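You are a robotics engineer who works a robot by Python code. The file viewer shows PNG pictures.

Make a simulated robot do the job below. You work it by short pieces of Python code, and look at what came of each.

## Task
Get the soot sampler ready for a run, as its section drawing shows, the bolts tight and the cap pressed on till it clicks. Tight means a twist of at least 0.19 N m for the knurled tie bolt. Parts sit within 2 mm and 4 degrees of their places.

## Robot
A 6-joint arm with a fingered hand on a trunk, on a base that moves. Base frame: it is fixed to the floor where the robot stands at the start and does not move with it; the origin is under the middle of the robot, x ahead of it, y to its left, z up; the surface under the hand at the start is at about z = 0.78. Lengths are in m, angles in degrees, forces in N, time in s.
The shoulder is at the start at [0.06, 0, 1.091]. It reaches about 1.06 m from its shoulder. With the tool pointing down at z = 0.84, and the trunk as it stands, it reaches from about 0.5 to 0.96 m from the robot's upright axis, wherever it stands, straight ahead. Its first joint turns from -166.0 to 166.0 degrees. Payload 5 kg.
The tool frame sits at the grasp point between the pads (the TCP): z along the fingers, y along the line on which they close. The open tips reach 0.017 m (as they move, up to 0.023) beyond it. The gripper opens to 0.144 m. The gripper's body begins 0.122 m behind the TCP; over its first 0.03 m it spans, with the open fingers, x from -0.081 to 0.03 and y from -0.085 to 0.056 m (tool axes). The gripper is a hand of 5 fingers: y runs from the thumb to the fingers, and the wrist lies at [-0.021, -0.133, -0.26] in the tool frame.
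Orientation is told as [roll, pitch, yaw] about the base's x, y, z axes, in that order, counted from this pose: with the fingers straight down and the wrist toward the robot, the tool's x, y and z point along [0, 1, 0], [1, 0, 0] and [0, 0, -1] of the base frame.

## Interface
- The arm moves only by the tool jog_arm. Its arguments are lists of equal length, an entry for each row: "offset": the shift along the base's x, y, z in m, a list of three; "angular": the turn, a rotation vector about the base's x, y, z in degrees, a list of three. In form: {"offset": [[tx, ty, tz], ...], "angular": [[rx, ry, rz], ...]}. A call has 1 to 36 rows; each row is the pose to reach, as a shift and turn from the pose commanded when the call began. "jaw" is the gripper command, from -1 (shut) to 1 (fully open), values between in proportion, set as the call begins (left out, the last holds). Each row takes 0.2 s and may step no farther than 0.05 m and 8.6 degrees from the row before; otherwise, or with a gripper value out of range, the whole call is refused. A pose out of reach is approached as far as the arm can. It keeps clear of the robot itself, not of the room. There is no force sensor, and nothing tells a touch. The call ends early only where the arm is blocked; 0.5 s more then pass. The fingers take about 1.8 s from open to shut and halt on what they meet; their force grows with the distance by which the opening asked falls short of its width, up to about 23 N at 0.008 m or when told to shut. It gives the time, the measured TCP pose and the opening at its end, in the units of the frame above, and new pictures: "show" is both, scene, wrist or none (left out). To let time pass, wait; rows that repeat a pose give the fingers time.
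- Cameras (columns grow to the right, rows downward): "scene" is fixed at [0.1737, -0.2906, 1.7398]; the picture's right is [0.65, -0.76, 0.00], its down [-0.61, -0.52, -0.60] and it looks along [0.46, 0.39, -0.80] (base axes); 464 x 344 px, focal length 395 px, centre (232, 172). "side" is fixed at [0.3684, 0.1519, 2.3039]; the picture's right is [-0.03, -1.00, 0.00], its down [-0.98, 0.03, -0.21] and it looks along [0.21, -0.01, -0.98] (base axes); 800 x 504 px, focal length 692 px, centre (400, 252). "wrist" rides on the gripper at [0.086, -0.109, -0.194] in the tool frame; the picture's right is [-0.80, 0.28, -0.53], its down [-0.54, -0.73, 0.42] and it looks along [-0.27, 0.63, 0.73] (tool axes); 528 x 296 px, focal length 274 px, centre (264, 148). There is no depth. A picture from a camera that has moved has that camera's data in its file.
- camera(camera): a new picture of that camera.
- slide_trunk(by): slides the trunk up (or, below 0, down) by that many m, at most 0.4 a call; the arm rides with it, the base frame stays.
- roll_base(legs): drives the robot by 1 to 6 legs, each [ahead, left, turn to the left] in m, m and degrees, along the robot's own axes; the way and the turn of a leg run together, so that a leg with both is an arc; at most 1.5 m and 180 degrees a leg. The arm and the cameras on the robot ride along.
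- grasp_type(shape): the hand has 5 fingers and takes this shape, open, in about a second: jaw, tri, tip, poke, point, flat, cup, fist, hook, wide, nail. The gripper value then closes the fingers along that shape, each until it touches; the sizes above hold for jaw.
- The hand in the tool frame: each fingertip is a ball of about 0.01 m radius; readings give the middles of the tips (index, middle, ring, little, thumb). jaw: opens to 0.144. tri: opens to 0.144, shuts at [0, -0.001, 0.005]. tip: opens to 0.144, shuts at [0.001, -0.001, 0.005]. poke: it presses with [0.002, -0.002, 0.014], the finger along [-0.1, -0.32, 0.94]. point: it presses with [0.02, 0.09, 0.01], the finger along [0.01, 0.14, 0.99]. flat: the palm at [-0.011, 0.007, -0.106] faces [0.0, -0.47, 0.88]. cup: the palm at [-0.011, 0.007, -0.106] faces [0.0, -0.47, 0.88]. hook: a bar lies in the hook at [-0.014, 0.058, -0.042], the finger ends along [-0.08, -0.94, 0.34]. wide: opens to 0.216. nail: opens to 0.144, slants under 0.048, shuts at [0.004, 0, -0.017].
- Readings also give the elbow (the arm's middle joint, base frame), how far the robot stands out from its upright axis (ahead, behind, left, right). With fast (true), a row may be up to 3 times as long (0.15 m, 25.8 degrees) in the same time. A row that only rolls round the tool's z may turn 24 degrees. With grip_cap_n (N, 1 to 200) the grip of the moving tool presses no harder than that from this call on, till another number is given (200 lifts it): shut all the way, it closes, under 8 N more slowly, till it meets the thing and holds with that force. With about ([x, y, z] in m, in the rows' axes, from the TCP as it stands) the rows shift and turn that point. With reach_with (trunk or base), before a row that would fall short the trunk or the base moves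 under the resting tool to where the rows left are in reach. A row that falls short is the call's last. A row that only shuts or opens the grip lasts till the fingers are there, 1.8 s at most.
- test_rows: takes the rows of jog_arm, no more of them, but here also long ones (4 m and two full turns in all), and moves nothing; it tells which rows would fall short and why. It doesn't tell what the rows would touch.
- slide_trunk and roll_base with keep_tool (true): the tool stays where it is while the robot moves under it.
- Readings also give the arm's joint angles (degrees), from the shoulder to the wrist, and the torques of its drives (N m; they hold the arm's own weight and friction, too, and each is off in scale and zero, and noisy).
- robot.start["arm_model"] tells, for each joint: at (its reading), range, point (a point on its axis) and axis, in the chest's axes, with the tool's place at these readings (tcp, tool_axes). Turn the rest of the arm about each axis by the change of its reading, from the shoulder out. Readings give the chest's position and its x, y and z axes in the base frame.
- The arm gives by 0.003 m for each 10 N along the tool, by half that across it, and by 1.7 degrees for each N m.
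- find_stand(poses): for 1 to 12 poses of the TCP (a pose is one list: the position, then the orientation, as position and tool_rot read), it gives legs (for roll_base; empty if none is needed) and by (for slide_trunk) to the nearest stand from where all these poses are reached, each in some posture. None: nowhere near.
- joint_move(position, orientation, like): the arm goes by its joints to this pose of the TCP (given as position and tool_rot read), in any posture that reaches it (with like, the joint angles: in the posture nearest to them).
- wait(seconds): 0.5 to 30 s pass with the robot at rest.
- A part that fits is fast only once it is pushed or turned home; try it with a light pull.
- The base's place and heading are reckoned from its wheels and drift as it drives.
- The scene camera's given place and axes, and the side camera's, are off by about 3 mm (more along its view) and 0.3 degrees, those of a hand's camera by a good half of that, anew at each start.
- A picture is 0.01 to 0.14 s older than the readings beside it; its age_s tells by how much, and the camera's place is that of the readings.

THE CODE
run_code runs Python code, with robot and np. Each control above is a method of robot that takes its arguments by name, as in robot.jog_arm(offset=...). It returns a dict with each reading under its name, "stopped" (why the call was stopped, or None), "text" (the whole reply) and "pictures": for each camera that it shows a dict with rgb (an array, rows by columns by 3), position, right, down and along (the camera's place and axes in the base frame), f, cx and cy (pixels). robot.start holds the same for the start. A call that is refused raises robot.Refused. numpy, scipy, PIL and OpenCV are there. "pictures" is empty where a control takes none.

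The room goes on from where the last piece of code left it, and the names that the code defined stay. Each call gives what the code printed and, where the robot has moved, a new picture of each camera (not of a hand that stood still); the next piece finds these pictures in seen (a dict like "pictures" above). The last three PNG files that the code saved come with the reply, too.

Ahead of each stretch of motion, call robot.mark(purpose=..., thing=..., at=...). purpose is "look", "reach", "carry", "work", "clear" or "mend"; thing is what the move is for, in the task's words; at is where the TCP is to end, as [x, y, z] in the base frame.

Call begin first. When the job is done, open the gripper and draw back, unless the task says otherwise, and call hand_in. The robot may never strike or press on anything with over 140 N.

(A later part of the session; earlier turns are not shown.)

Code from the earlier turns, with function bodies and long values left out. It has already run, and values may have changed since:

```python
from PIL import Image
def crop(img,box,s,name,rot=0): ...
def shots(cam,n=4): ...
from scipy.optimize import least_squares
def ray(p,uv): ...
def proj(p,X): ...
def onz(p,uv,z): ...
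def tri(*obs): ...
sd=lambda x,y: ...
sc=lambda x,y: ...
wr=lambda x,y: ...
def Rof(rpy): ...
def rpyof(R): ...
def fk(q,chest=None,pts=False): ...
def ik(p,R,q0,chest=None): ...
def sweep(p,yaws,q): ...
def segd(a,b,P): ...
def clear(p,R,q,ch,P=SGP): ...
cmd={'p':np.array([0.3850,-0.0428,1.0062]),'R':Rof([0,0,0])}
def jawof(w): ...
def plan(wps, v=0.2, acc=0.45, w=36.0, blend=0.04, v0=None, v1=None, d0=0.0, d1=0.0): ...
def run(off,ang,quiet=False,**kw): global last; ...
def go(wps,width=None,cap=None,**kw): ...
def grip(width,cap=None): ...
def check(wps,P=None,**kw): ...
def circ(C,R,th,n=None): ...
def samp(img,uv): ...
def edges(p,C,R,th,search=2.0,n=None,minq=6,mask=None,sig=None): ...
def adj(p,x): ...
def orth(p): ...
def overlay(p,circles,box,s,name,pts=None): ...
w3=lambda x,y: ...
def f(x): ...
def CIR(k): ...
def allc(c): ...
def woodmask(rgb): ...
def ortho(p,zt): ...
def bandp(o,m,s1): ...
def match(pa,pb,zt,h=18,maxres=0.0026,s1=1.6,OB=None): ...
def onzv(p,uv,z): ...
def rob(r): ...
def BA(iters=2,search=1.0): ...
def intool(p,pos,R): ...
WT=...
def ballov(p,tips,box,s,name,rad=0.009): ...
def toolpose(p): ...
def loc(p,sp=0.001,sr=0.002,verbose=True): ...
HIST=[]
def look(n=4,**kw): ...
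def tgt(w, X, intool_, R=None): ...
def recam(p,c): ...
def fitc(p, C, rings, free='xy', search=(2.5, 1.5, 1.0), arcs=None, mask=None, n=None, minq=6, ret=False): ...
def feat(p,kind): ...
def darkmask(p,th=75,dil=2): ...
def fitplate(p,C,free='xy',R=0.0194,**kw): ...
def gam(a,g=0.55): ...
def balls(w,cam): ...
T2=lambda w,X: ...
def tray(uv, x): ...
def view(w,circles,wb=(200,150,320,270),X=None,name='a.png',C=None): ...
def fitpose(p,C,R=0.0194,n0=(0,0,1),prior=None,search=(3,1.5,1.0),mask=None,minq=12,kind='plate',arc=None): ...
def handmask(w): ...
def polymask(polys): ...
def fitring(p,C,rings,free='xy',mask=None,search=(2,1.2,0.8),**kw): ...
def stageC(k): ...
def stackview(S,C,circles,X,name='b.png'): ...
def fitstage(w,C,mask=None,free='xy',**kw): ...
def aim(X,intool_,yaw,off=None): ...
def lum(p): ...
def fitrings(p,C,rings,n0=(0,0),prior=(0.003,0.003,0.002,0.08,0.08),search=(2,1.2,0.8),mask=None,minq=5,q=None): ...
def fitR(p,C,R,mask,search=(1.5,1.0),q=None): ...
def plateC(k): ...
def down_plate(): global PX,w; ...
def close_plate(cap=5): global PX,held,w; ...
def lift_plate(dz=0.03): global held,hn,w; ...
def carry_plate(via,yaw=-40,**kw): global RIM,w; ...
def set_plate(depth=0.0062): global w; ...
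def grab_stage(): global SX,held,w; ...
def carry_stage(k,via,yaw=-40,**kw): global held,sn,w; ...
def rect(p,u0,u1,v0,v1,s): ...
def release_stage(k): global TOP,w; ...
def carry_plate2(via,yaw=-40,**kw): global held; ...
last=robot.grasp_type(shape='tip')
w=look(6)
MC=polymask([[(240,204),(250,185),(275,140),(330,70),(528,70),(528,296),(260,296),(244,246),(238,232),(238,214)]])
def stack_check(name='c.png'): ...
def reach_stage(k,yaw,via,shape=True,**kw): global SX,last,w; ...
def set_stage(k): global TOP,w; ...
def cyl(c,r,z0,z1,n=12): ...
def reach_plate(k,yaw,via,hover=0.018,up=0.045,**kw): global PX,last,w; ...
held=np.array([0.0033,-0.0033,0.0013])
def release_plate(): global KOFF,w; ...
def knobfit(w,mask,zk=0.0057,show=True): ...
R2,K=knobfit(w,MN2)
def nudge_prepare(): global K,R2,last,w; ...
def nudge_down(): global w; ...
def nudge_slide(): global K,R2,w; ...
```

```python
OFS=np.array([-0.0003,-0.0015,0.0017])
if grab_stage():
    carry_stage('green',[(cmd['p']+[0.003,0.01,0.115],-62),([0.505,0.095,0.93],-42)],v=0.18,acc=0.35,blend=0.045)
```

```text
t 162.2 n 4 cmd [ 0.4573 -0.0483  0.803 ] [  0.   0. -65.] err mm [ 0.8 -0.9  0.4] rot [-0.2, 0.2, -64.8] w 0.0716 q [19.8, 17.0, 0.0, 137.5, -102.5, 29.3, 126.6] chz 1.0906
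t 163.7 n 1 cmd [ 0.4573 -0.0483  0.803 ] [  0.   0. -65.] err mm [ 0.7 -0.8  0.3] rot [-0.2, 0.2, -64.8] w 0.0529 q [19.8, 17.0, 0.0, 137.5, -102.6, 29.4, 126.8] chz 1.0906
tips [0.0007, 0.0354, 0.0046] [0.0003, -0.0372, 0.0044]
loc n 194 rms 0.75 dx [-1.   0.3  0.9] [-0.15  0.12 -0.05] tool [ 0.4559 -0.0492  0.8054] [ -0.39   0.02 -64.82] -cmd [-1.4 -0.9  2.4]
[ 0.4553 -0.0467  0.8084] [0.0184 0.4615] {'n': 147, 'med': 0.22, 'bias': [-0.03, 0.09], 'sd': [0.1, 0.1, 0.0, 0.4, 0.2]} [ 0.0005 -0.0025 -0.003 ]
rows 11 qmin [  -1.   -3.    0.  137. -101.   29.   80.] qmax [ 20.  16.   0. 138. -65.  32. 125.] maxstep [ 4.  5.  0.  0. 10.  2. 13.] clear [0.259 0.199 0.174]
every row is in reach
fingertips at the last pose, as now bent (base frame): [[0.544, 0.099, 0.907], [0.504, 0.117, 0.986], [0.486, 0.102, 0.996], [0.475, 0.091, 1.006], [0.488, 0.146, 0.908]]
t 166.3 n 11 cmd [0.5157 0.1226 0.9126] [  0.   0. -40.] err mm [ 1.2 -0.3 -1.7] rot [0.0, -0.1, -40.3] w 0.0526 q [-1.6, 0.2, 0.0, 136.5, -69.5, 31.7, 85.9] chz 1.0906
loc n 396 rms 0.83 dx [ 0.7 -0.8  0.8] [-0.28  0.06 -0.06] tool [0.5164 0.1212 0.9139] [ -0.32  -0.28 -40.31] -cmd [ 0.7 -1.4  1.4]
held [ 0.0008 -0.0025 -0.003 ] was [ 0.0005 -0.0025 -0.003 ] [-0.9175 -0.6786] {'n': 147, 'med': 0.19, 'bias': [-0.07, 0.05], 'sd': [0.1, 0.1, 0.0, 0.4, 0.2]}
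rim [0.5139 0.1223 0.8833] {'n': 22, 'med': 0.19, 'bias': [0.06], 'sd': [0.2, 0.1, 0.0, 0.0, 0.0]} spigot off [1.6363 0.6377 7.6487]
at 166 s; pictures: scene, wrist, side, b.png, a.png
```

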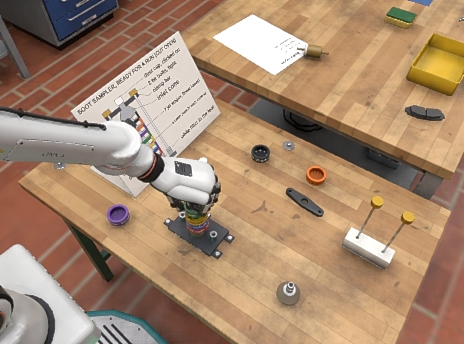

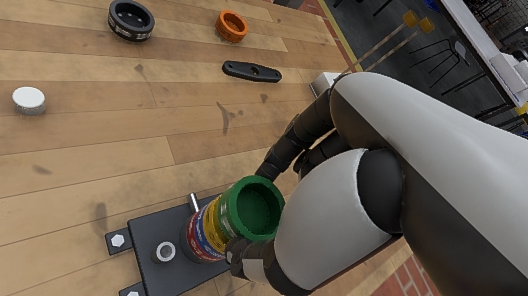

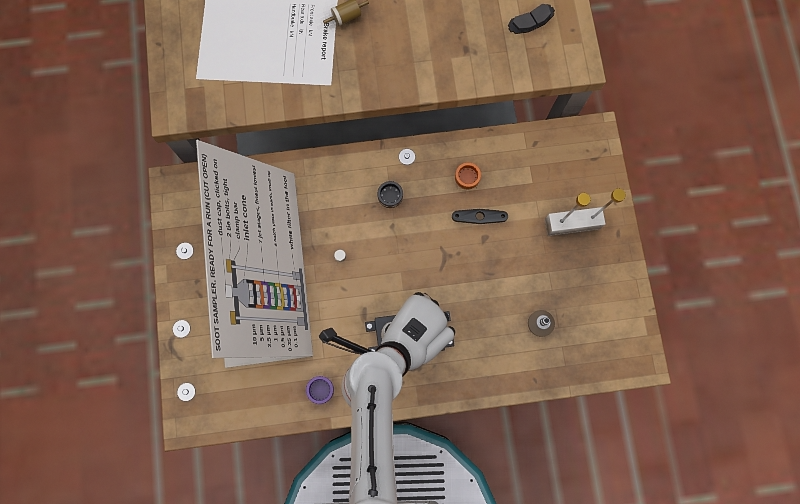

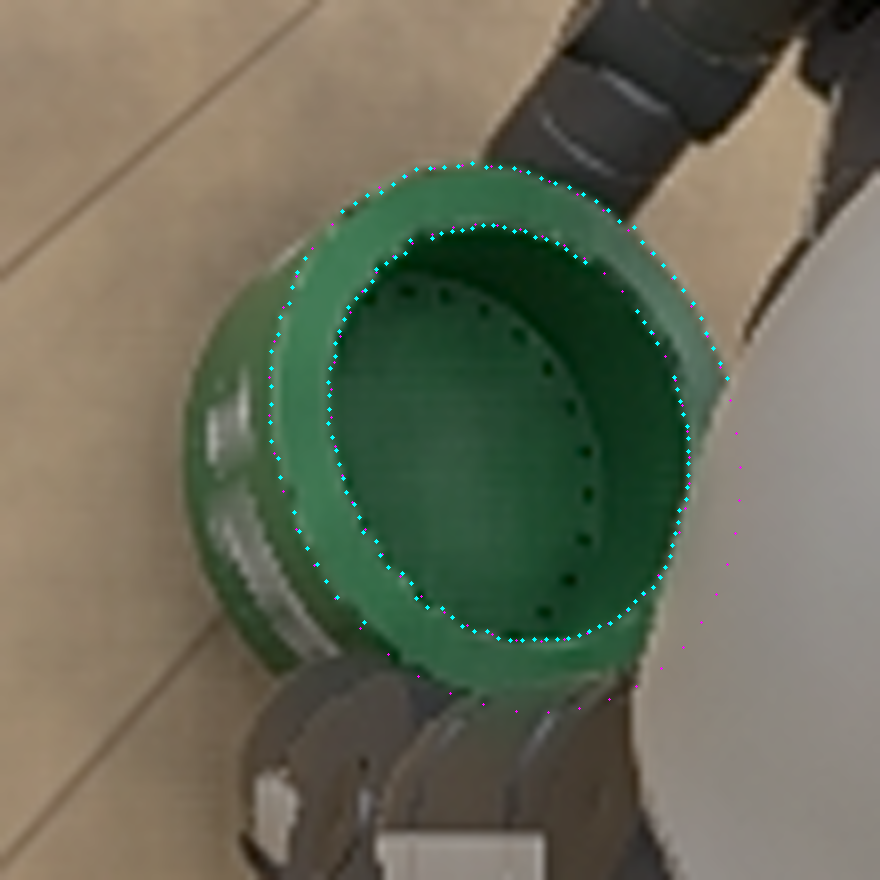

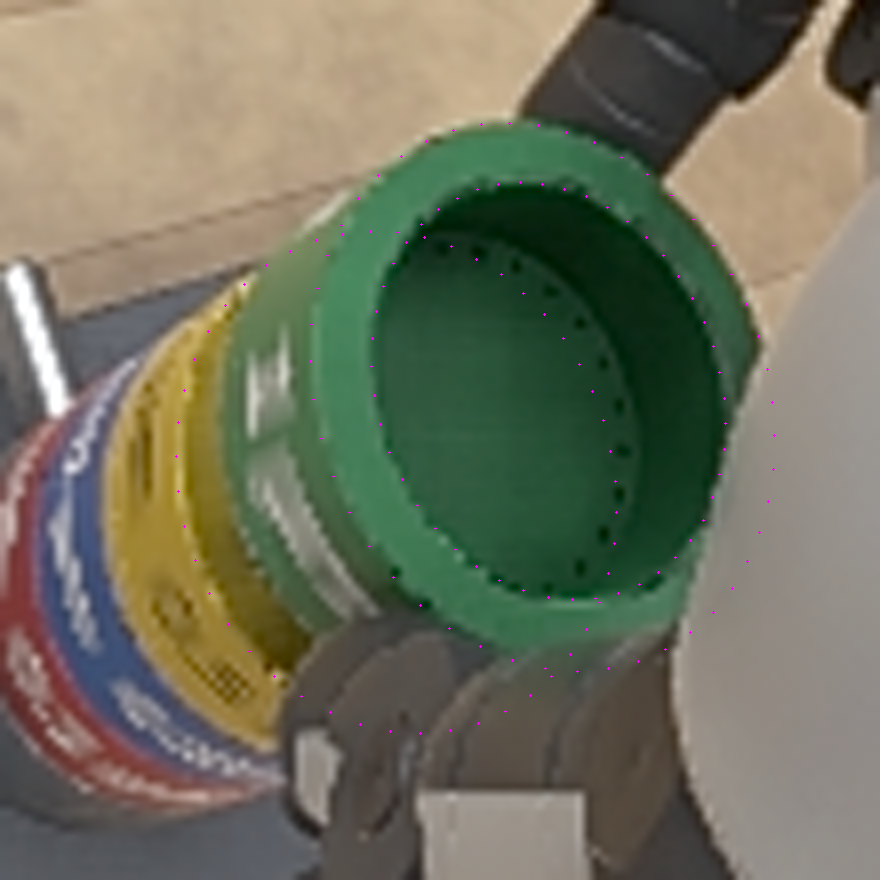

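```python
if set_stage('green'): release_stage('green')
```

```text
t 167.9 n 6 cmd [0.5142 0.1221 0.9004] [  0.   0. -40.] err mm [1.1 1.2 0.2] rot [0.1, -0.1, -40.3] w 0.0515 q [-1.5, 1.5, 0.0, 137.3, -72.7, 30.3, 90.3] chz 1.0906
[-0.0001, 0.0358, 0.0054] [0.0008, -0.0371, 0.0036] [0.07, -16.54, -1.78, -14.61, -0.76, 0.06, -0.18] [1.06, -16.96, -1.65, -15.29, -0.89, -0.19, -0.16]
loc n 392 rms 0.83 dx [-0.5 -1.   0.4] [-0.25  0.01 -0.15] tool [0.5147 0.1211 0.902 ] [ -0.13  -0.21 -40.31] -cmd [ 0.6 -1.   1.5]
set [-0.3604  0.1221 21.5564] [-0.8036  0.2592] {'n': 151, 'med': 0.24, 'bias': [-0.08, 0.05], 'sd': [0.1, 0.3, 0.4, 0.4, 0.3]} [ 0.0008 -0.0023 -0.0029]
t 169.4 n 1 cmd [0.5142 0.1221 0.9004] [  0.   0. -40.] err mm [ 1.   1.  -0.1] rot [0.1, -0.1, -40.2] w 0.0665 q [-1.4, 1.5, 0.0, 137.3, -72.9, 30.3, 90.5] chz 1.0906
tips [0.0004, 0.0444, 0.0065] [-0.0002, -0.0461, 0.0041]
t 170.5 n 3 cmd [0.5142 0.1221 0.9384] [  0.   0. -40.] err mm [2.1 1.  0.4] rot [0.1, -0.1, -40.2] w 0.0668 q [-1.5, -3.3, 0.0, 135.7, -63.3, 34.1, 77.5] chz 1.0905
loc n 418 rms 0.79 dx [0.5 0.1 0.6] [-0.21 -0.11 -0.1 ] tool [0.5151 0.121  0.9401] [ -0.1  -0.3 -40.3] -cmd [ 0.9 -1.1  1.7]
free z [-0.2165  0.1387 21.4125] [0.7202 0.9265] {'n': 155, 'med': 0.18, 'bias': [-0.04, 0.0], 'sd': [0.1, 0.3, 0.5, 0.5, 0.4]}
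fixed z [0.5135 0.1235 0.9053] {'n': 154, 'med': 0.22, 'bias': [-0.1, -0.01], 'sd': [0.1, 0.1, 0.0, 0.0, 0.0]}
at 171 s; pictures: scene, wrist, side, b.png, a.png
```

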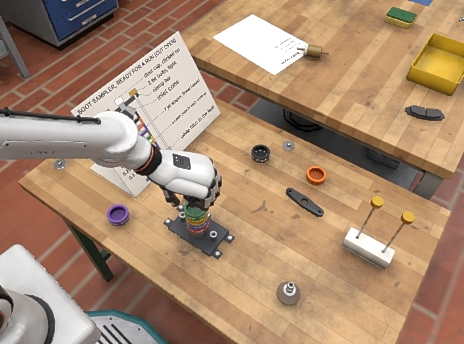

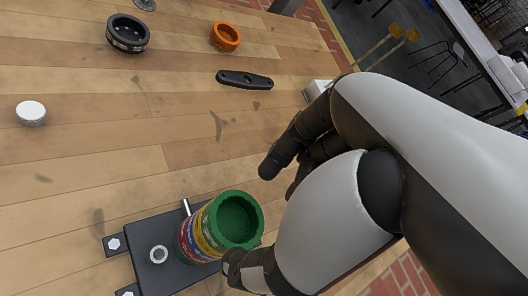

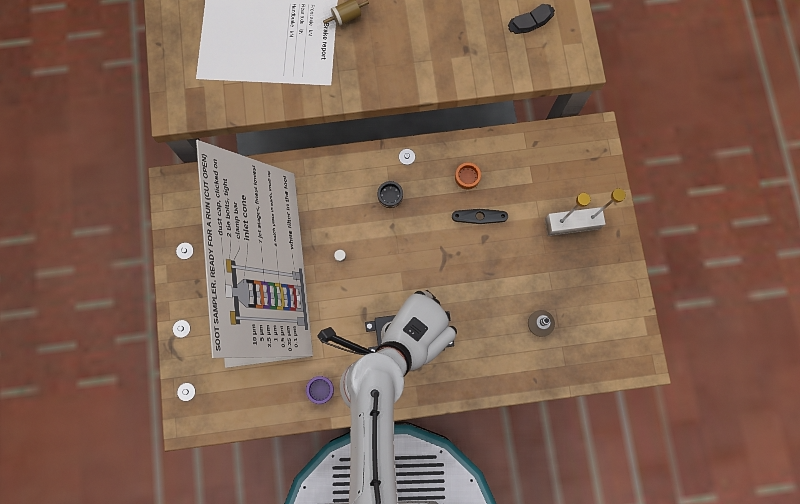

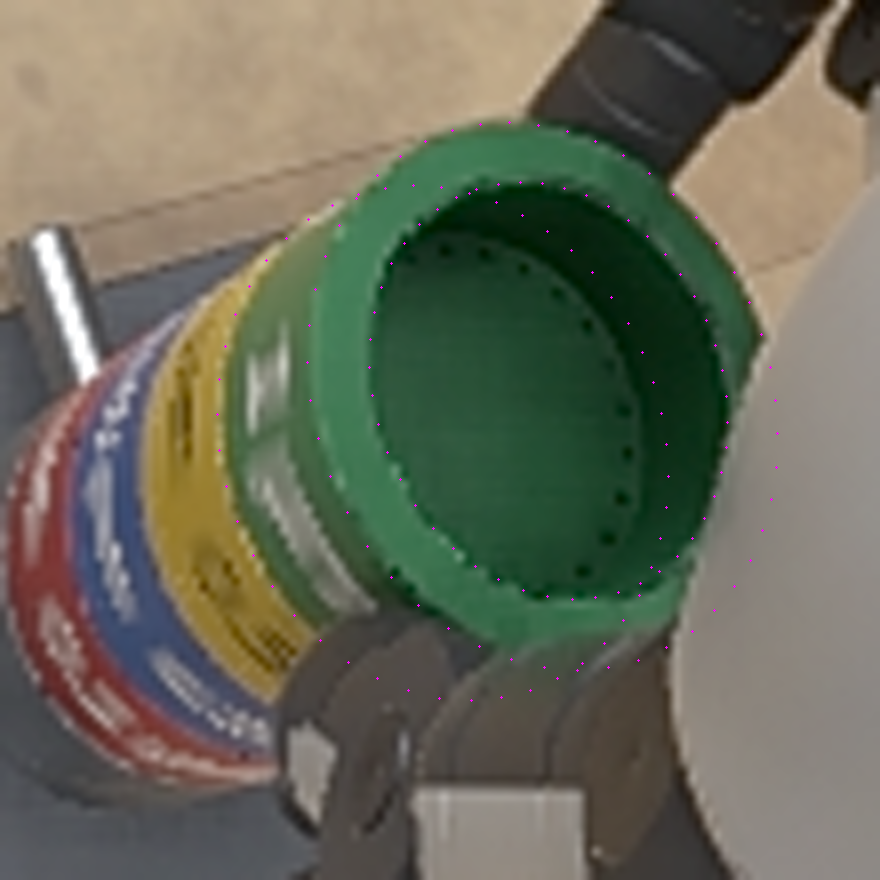

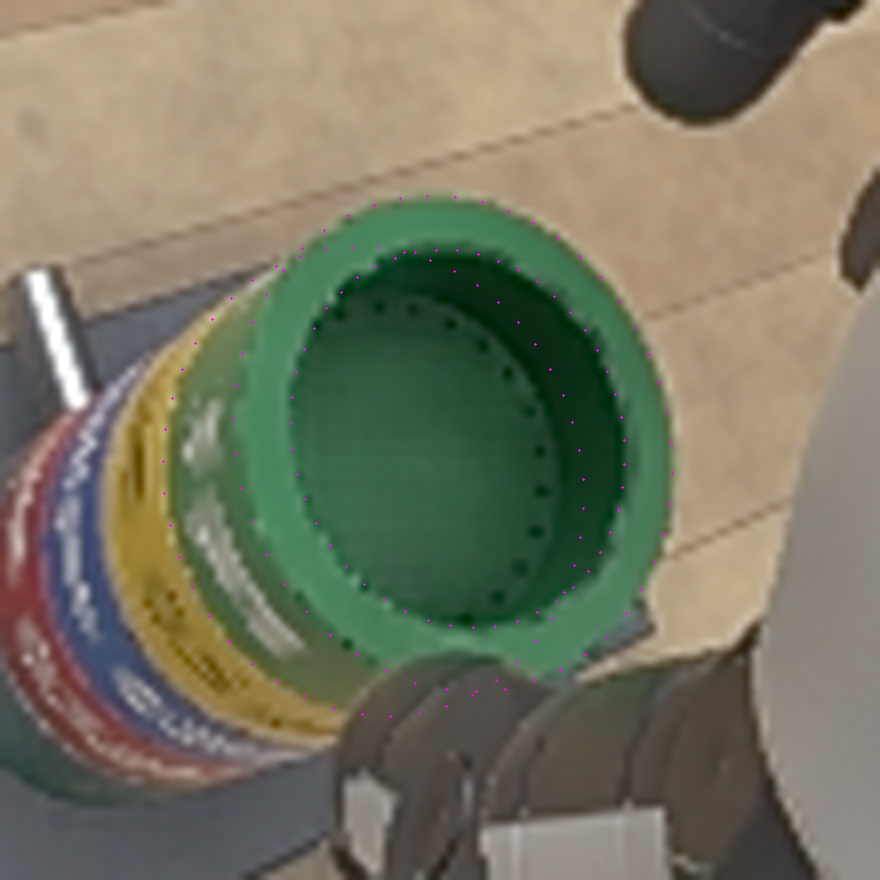

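```python
TOP=np.array([0.5136,0.1233,0.9052])
GP=np.array([0.0030,-0.0028,-0.0050])
OFF=np.array([0.0005,-0.0013,0.0018])
reach_plate('pl_far',-5,[([0.62,0.122,0.94],-36),([0.86,0.118,0.89],-10)],up=0.05,v=0.2,blend=0.05)
if np.linalg.norm(PX-plateC('pl_far'))<0.003 and down_plate(): close_plate(3)
```

```text
rows 14 qmin [ -1.  -2.   0.  40. -63.  26. -12.] qmax [  6.  71.   0. 134.  -8.  40.  76.] maxstep [ 1.  9.  0. 13.  9.  5. 13.] clear [0.266 0.213 0.188]
every row is in reach
fingertips at the last pose, as now bent (base frame): [[0.969, 0.111, 0.795], [0.919, 0.103, 0.868], [0.912, 0.081, 0.88], [0.909, 0.064, 0.889], [0.879, 0.119, 0.797]]
t 174.7 n 14 cmd [0.925  0.1146 0.8008] [ 0.  0. -5.] err mm [ 0.3 -1.6 -1.8] rot [-0.3, 0.3, -5.1] w 0.0149 q [6.0, 70.6, 0.0, 40.1, -9.0, 37.6, -11.2] chz 1.0897
loc n 30 rms 0.98 dx [-0.7 -0.9  2. ] [-0.02 -0.03  0.  ] tool [0.9255 0.1125 0.8027] [-0.38  0.24 -5.07] -cmd [ 0.6 -2.1  1.9]
[0.9227 0.1158 0.7846] (38, 0.13) [ 0.0032 -0.0031  0.018 ] [[ 0.0037  0.0187 -0.0164]
 [ 0.0032 -0.0191 -0.018 ]]
t 176.6 n 7 cmd [0.9246 0.1147 0.7778] [ 0.  0. -5.] err mm [ 1.8 -1.3  0.8] rot [-0.3, 0.1, -5.1] w 0.0173 q [6.0, 72.7, 0.0, 39.6, -8.5, 35.7, -10.5] chz 1.0898
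[0.0034, 0.0184, -0.0164] [0.0027, -0.0206, -0.0176] [0.85, -40.3, -1.72, -17.12, 0.2, -1.85, -0.19] [0.49, -43.09, -1.73, -19.51, 0.38, -2.35, -0.06]
loc n 23 rms 0.68 dx [-1.2  0.2  1.2] [-0.04 -0.03  0.07] tool [0.9255 0.1136 0.7804] [-0.32  0.13 -5.15] -cmd [ 0.9 -1.   2.6]
[0.9226 0.116  0.7846] (25, 0.08) [ 0.0021 -0.0031 -0.0042]
at 177 s; pictures: scene, wrist, side, a.png, b.png
```

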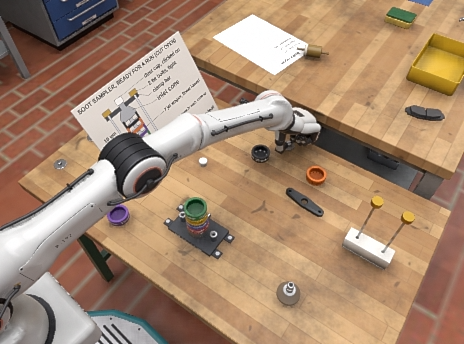

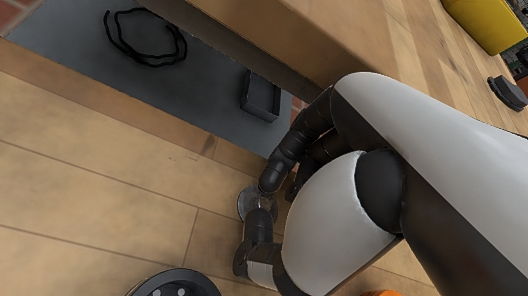

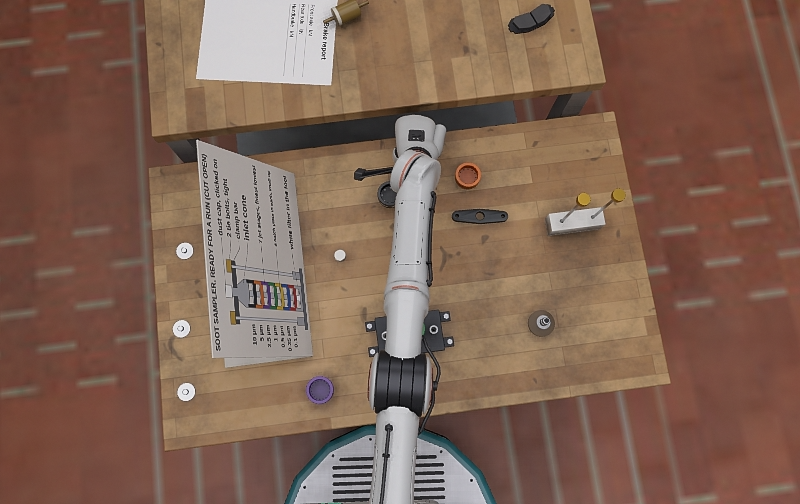

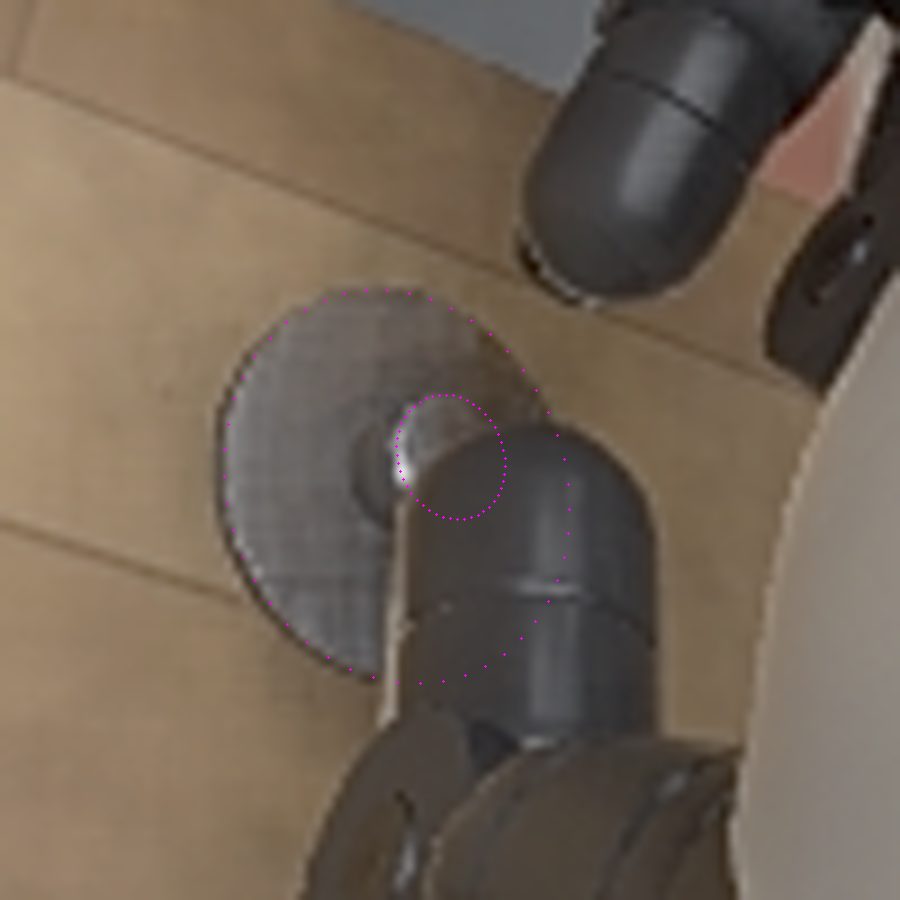

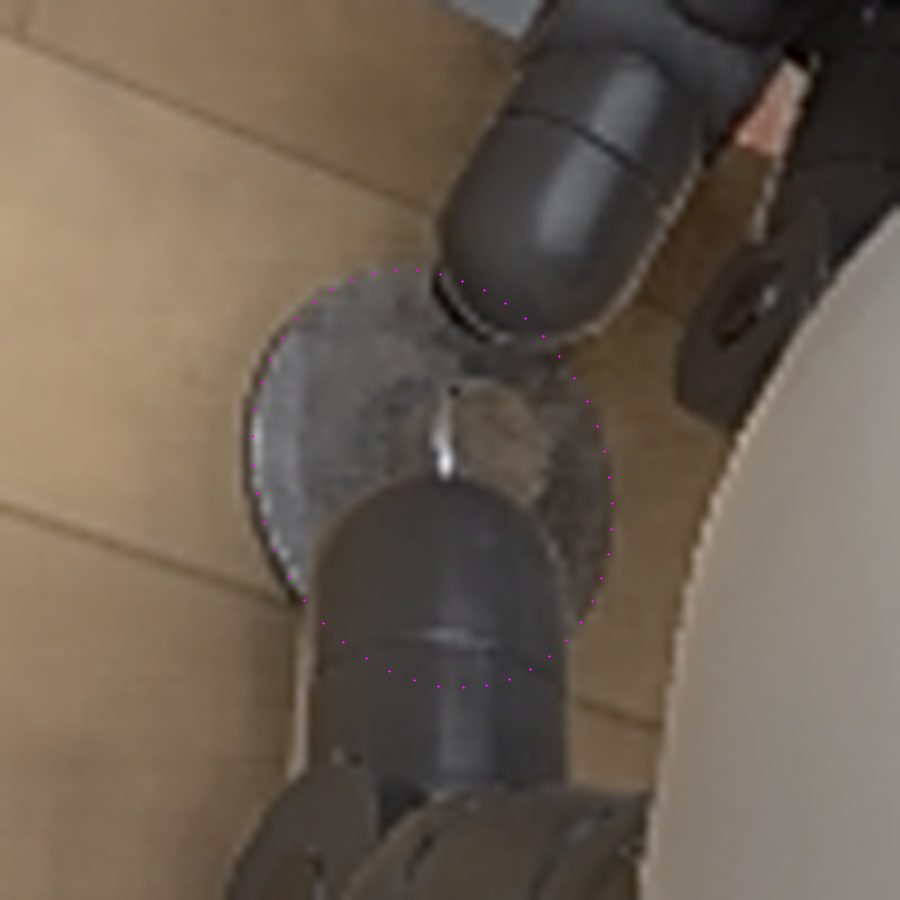

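```python
close_plate(3)
h0=held.copy()
lift_plate(0.035)
X=w['tp']+w['tR']@held
C=recam(shots('scene',6),'C');C['rgb']=gam(C['rgb'],0.8);u=proj(C,X).astype(int)
overlay(C,[(X,0.0194)],(u[0]-15,u[1]-18,u[0]+15,u[1]+12),28,'b.png');
```

```text
t 178.2 n 1 cmd [0.9246 0.1147 0.7778] [ 0.  0. -5.] err mm [ 0.8 -1.6  0.1] rot [-0.3, 0.2, -5.1] w 0.0059 q [6.0, 72.5, 0.0, 39.9, -8.6, 35.7, -10.4] chz 1.0897
tips [0.0048, 0.0117, -0.016] [0.0027, -0.0163, -0.0176]
loc n 24 rms 0.67 dx [-1.2  0.2  1.2] [-0.05 -0.03  0.06] tool [0.9249 0.1136 0.7805] [-0.35  0.19 -5.17] -cmd [ 0.3 -1.1  2.8]
[0.9219 0.1158 0.7846] (30, 0.14) [ 0.0019 -0.0032 -0.0041] [0.64, -41.18, -1.81, -18.26, 0.15, -1.76, -0.17]
t 179.6 n 5 cmd [0.9246 0.1147 0.8128] [ 0.  0. -5.] err mm [1.1 0.1 0.6] rot [-0.3, 0.2, -5.1] w 0.0057 q [5.9, 69.2, 0.0, 40.9, -9.4, 38.2, -10.9] chz 1.0897
[0.0048, 0.0117, -0.016] [0.0019, -0.0145, -0.0181]
loc n 34 rms 0.92 dx [-0.7 -0.6  1.3] [ 0.1  -0.02  0.07] tool [0.9251 0.1143 0.816 ] [-0.32  0.14 -5.14] -cmd [ 0.5 -0.4  3.2]
held [ 0.001  -0.0038 -0.0012] [ 2.009  -0.0789] [0.0006 0.0004 0.0014 0.0238 0.0455] 32 0.45204314309600424
at 180 s; pictures: scene, wrist, side, a.png, b.png
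```

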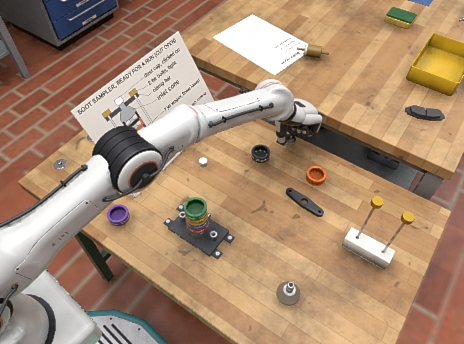

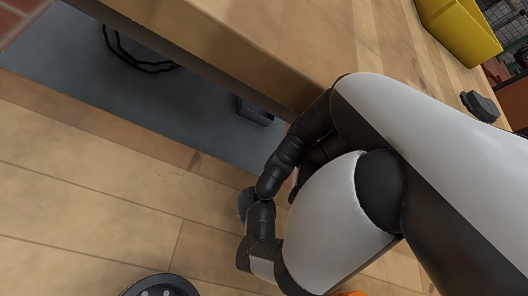

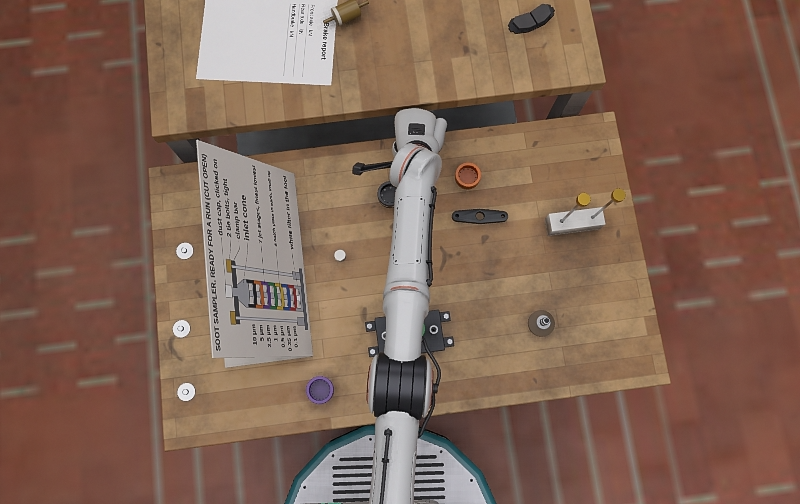

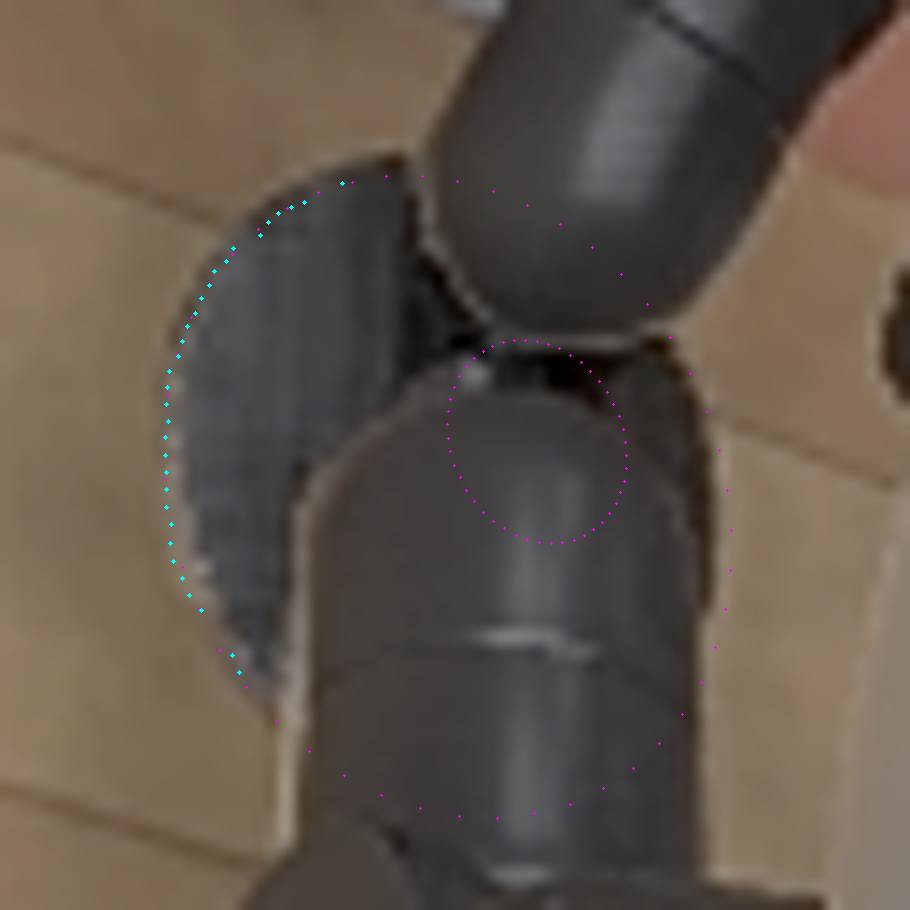

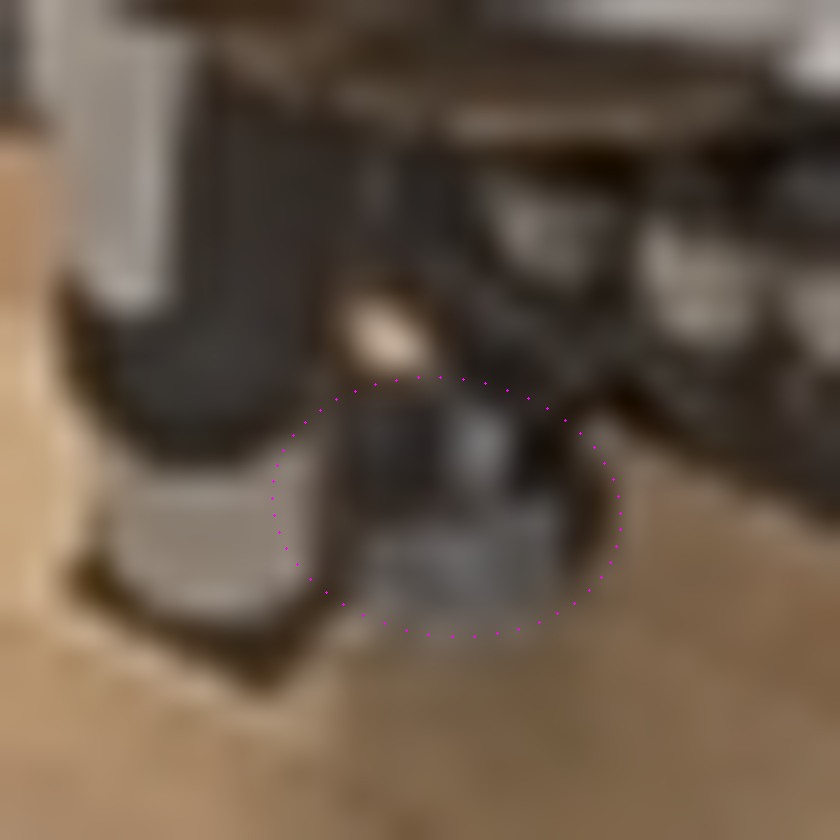

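```python
MN3=polymask([[(253.5,187),(256,179),(262,165),(275,140),(330,70),(528,70),(528,296),(283,296),(283,198),(270,200),(259,200),(254,195)],
              [(232,296),(233,250),(243.3,231),(244.5,210),(249,203),(257,199.5),(266,200.5),(272,206),(274.5,216),(275,250),(283,296)]])
def heldfit(h,h0,prior=(0.002,0.0006,0.002,0.1,0.06),q=None,show=None):
    # parameters in the tool frame
    p=dict(WT);p['rgb']=h['rgb'];q=lum(p) if q is None else q;x=np.r_[h0,0,0].astype(float);x0=x.copy()
    for se in(2.2,1.5,1.0):
        th,uv,N=edges(q,x[:3],0.0194,np.linspace(0,2*np.pi,160,endpoint=False),se,n=[x[3],x[4],1],mask=MN3,minq=5)
        k=uv[:,0]<280;th,uv,N=th[k],uv[k],N[k]
        s=least_squares(lambda x:np.r_[rob(np.sum((proj(p,circ(x[:3],0.0194,th,[x[3],x[4],1]))-uv)*N,1)/0.2)*0.5,(x-x0)/np.array(prior)],x,x_scale=[.001]*3+[.05]*2);x=s.x
    p['rgb']=gam(p['rgb'],0.7)
    im=overlay(p,[(x[:3],0.0194,[x[3],x[4],1])],(225,178,285,238),9,None,uv)
    return x,np.sqrt(np.diag(np.linalg.inv(s.jac.T@s.jac))),im
ims=[]
cand=[h for h in HIST if abs(h['tips'][0][2]+0.0155)<0.002 and h['tips'][0][1]-h['tips'][1][1]<0.0283 and h['tp'][2]>0.805]
for h in cand:
    if h['tp'][0]<0.52 and abs(h['tp'][1]-0.118)<0.003 and not any(abs(h['tp'][2]-z)<0.002 for z in(0.829,0.849,0.8723,0.894)): continue
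    x,sd_,im=heldfit(h,[0.003,-0.0035,-0.001]);print(h['tp'],x[:3]*1e3,np.degrees(x[3:]),sd_*[1e3,1e3,1e3,57,57]);ims.append(im)
ims=ims[-6:];Image.fromarray(np.vstack([np.hstack(ims[:3]),np.hstack(ims[3:])])).save('a.png')
```

```text
[0.838  0.2442 0.8095] [ 2.6558 -3.9364  1.7338] [ 1.0598 -1.6492] [0.3204 0.5158 0.9365 1.1081 0.8601]
[0.838  0.2443 0.8095] [ 2.6552 -3.9347  1.7168] [ 0.9921 -1.5957] [0.3198 0.5159 0.9382 1.1215 0.8642]
[0.5138 0.1169 0.829 ] [ 2.6427 -3.7949  1.0847] [-3.3999 -3.8228] [0.315  0.5023 0.8623 0.5969 0.6555]
[0.5063 0.2627 0.8102] [ 3.6521 -3.6723 -1.537 ] [3.204  4.1769] [0.3249 0.5027 0.8534 0.6786 0.9394]
[0.5153 0.1181 0.849 ] [ 3.7433 -3.6137 -2.0247] [-4.7011 -0.8732] [0.3113 0.4919 0.8176 0.7537 0.9488]
[0.514  0.1189 0.8723] [ 4.2368 -4.0194 -2.3499] [-2.5176  2.0588] [0.3156 0.5017 0.8476 0.875  1.0774]
[0.5145 0.1183 0.894 ] [ 4.5502 -3.9511 -2.6251] [-7.2872 -6.8949] [0.296  0.4886 0.8206 0.7532 0.6859]
[0.9251 0.1143 0.816 ] [ 2.2412 -3.7395 -1.5935] [-0.1773  2.2594] [0.2991 0.4617 0.7765 0.6414 0.7364]
at 180 s; pictures: a.png
```

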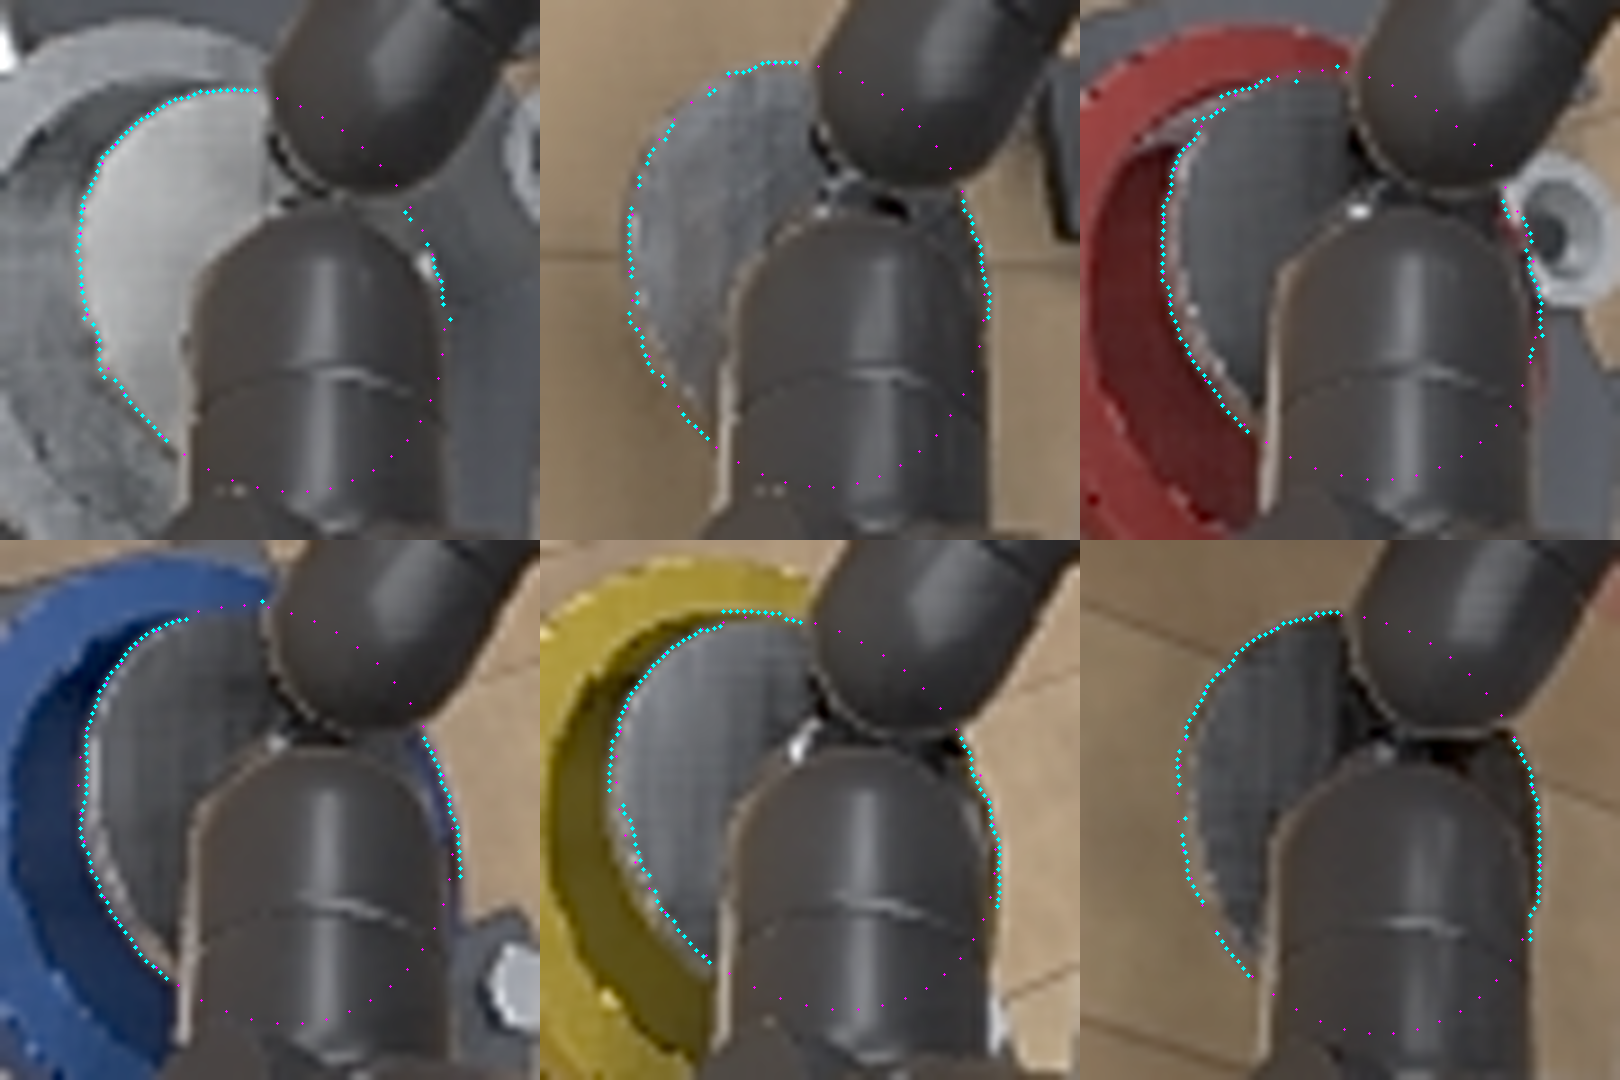

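```python
held=np.array([0.0027,-0.0036,-0.0015])
carry_plate([([0.86,0.118,0.87],-9),([0.66,0.12,0.93],-36),([0.54,0.12,0.93],-40)],v=0.19,acc=0.3,blend=0.05)
x,sd_,im=heldfit(w,held);print(x[:3]*1e3,np.degrees(x[3:]));Image.fromarray(im).save('b.png')
```

```text
rows 15 qmin [ -1.  -1.   0.  44. -69.  25. -11.] qmax [  6.  67.   0. 137.  -9.  37.  85.] maxstep [ 1.  7.  0. 10. 10.  3. 15.] clear [0.262 0.201 0.176]
every row is in reach
fingertips at the last pose, as now bent (base frame): [[0.528, 0.117, 0.93], [0.504, 0.115, 0.989], [0.486, 0.099, 1.0], [0.474, 0.087, 1.008], [0.506, 0.132, 0.932]]
t 183.4 n 15 cmd [0.5149 0.1204 0.914 ] [  0.   0. -40.] err mm [0.8 0.4 0. ] rot [0.0, 0.0, -39.8] w 0.0057 q [-1.0, -0.3, 0.0, 136.6, -68.3, 31.1, 84.2] chz 1.0916
[0.0048, 0.0117, -0.016] [0.0019, -0.0145, -0.0181]
loc n 396 rms 0.83 dx [ 1.5 -0.8  1. ] [-0.31  0.   -0.09] tool [0.5153 0.119  0.9162] [ -0.19  -0.08 -39.89] -cmd [ 0.4 -1.4  2.2]
rim [0.5133 0.1235 0.9052] {'n': 64, 'med': 0.17, 'bias': [0.05, -0.08], 'sd': [0.1, 0.1, 0.0, 0.0, 0.0]}
plate [0.5143 0.1234 0.9177] off [ 0.9931 -0.096  12.4979]
[ 2.55   -3.8785 -1.9596] [0.2249 1.8621]
at 183 s; pictures: scene, wrist, side, a.png, b.png
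```

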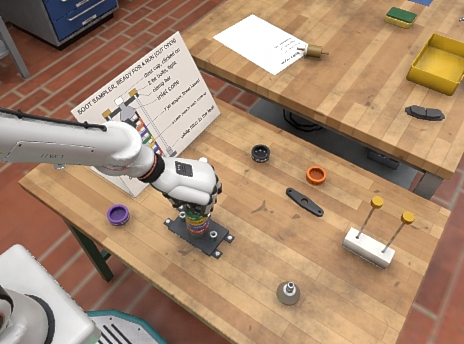

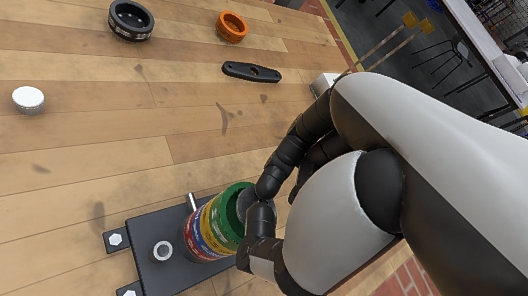

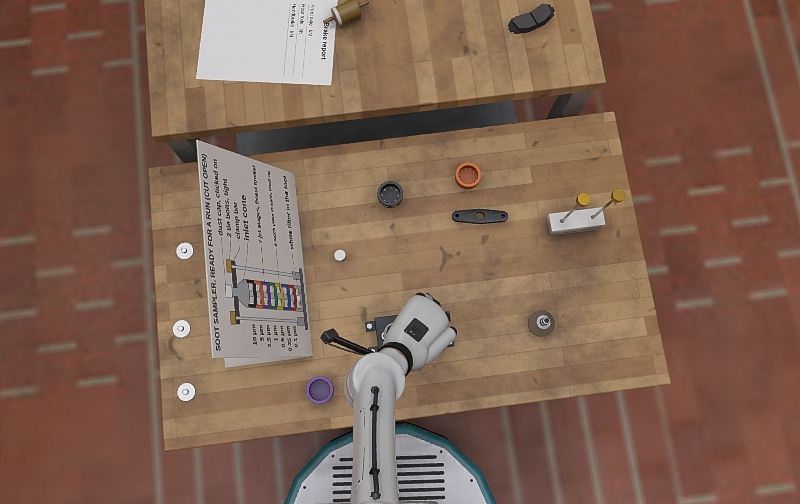

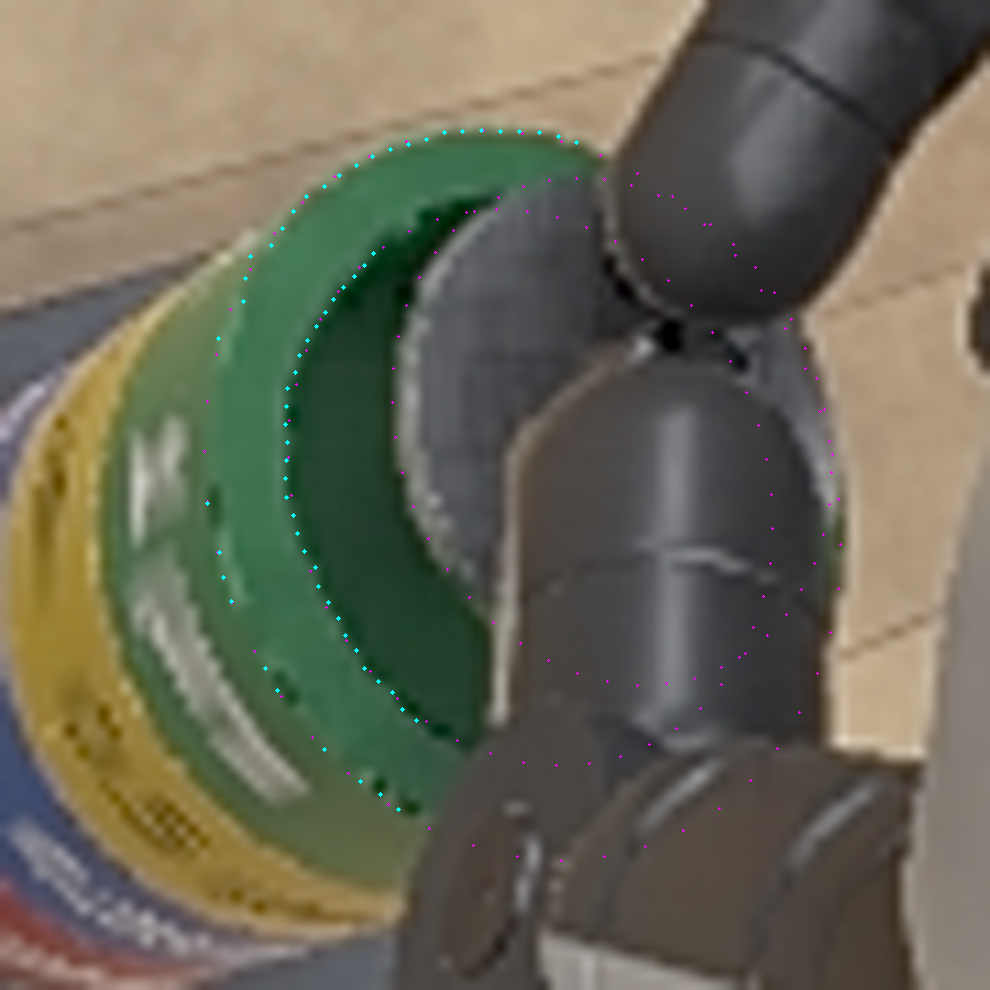

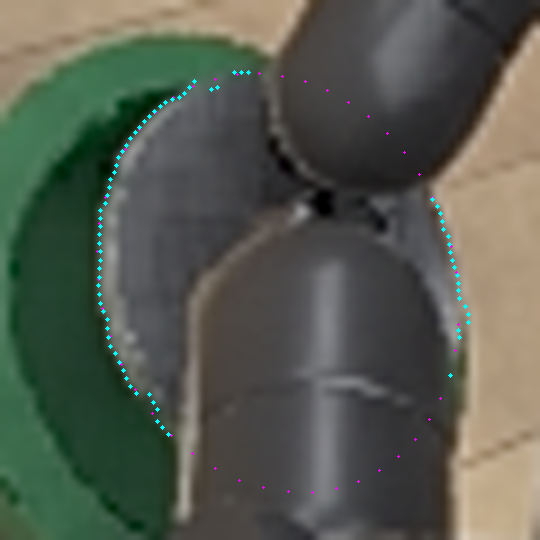

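```python
held=np.array([0.0026,-0.0036,-0.0015])
if set_plate(0.0068): release_plate()
```

```text
t 184.7 n 5 cmd [0.514  0.1206 0.8962] [  0.   0. -40.] err mm [ 1.2 -0.4  0.1] rot [0.0, 0.0, -39.8] w 0.0057 q [-1.0, 2.0, 0.0, 137.3, -73.4, 29.5, 90.7] chz 1.0915
[0.0048, 0.0117, -0.016] [0.0019, -0.0145, -0.0181] [0.25, -16.18, -1.86, -14.38, -0.85, -0.02, -0.1] [0.51, -15.6, -1.78, -15.03, -0.73, -0.17, -0.21]
loc n 382 rms 0.83 dx [-0.4 -0.5  0.5] [-0.12 -0.04 -0.07] tool [0.515  0.1191 0.8982] [ -0.2   -0.06 -39.91] -cmd [ 1.  -1.5  2. ]
off [ 0.5995 -0.11   -5.4941]
t 186.0 n 1 cmd [0.514  0.1206 0.8962] [  0.   0. -40.] err mm [-0.3 -0.6  0.7] rot [0.0, 0.0, -39.8] w 0.0118 q [-0.9, 2.0, 0.0, 137.4, -73.6, 29.4, 91.0] chz 1.0916
tips [0.0044, 0.015, -0.0162] [0.0033, -0.0172, -0.0177]
t 187.1 n 3 cmd [0.514  0.1206 0.9342] [  0.   0. -40.] err mm [0.3 0.2 0.5] rot [0.1, 0.0, -39.8] w 0.0128 q [-1.0, -2.9, 0.0, 136.0, -63.8, 33.1, 78.0] chz 1.0915
loc n 407 rms 0.77 dx [-0.7 -2.   0.2] [-0.11 -0.03 -0.09] tool [0.5142 0.119  0.9357] [ -0.12  -0.16 -39.96] -cmd [ 0.3 -1.6  1.5]
rim [0.5147 0.1231 0.9052] knob off [0.6178 0.6313] 0.88 {'n': 111, 'med': 0.15, 'bias': [-0.04, -0.07], 'sd': [0.1, 0.1, 0.0, 0.0, 0.0]}
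at 187 s; pictures: scene, wrist, side, b.png, a.png
```

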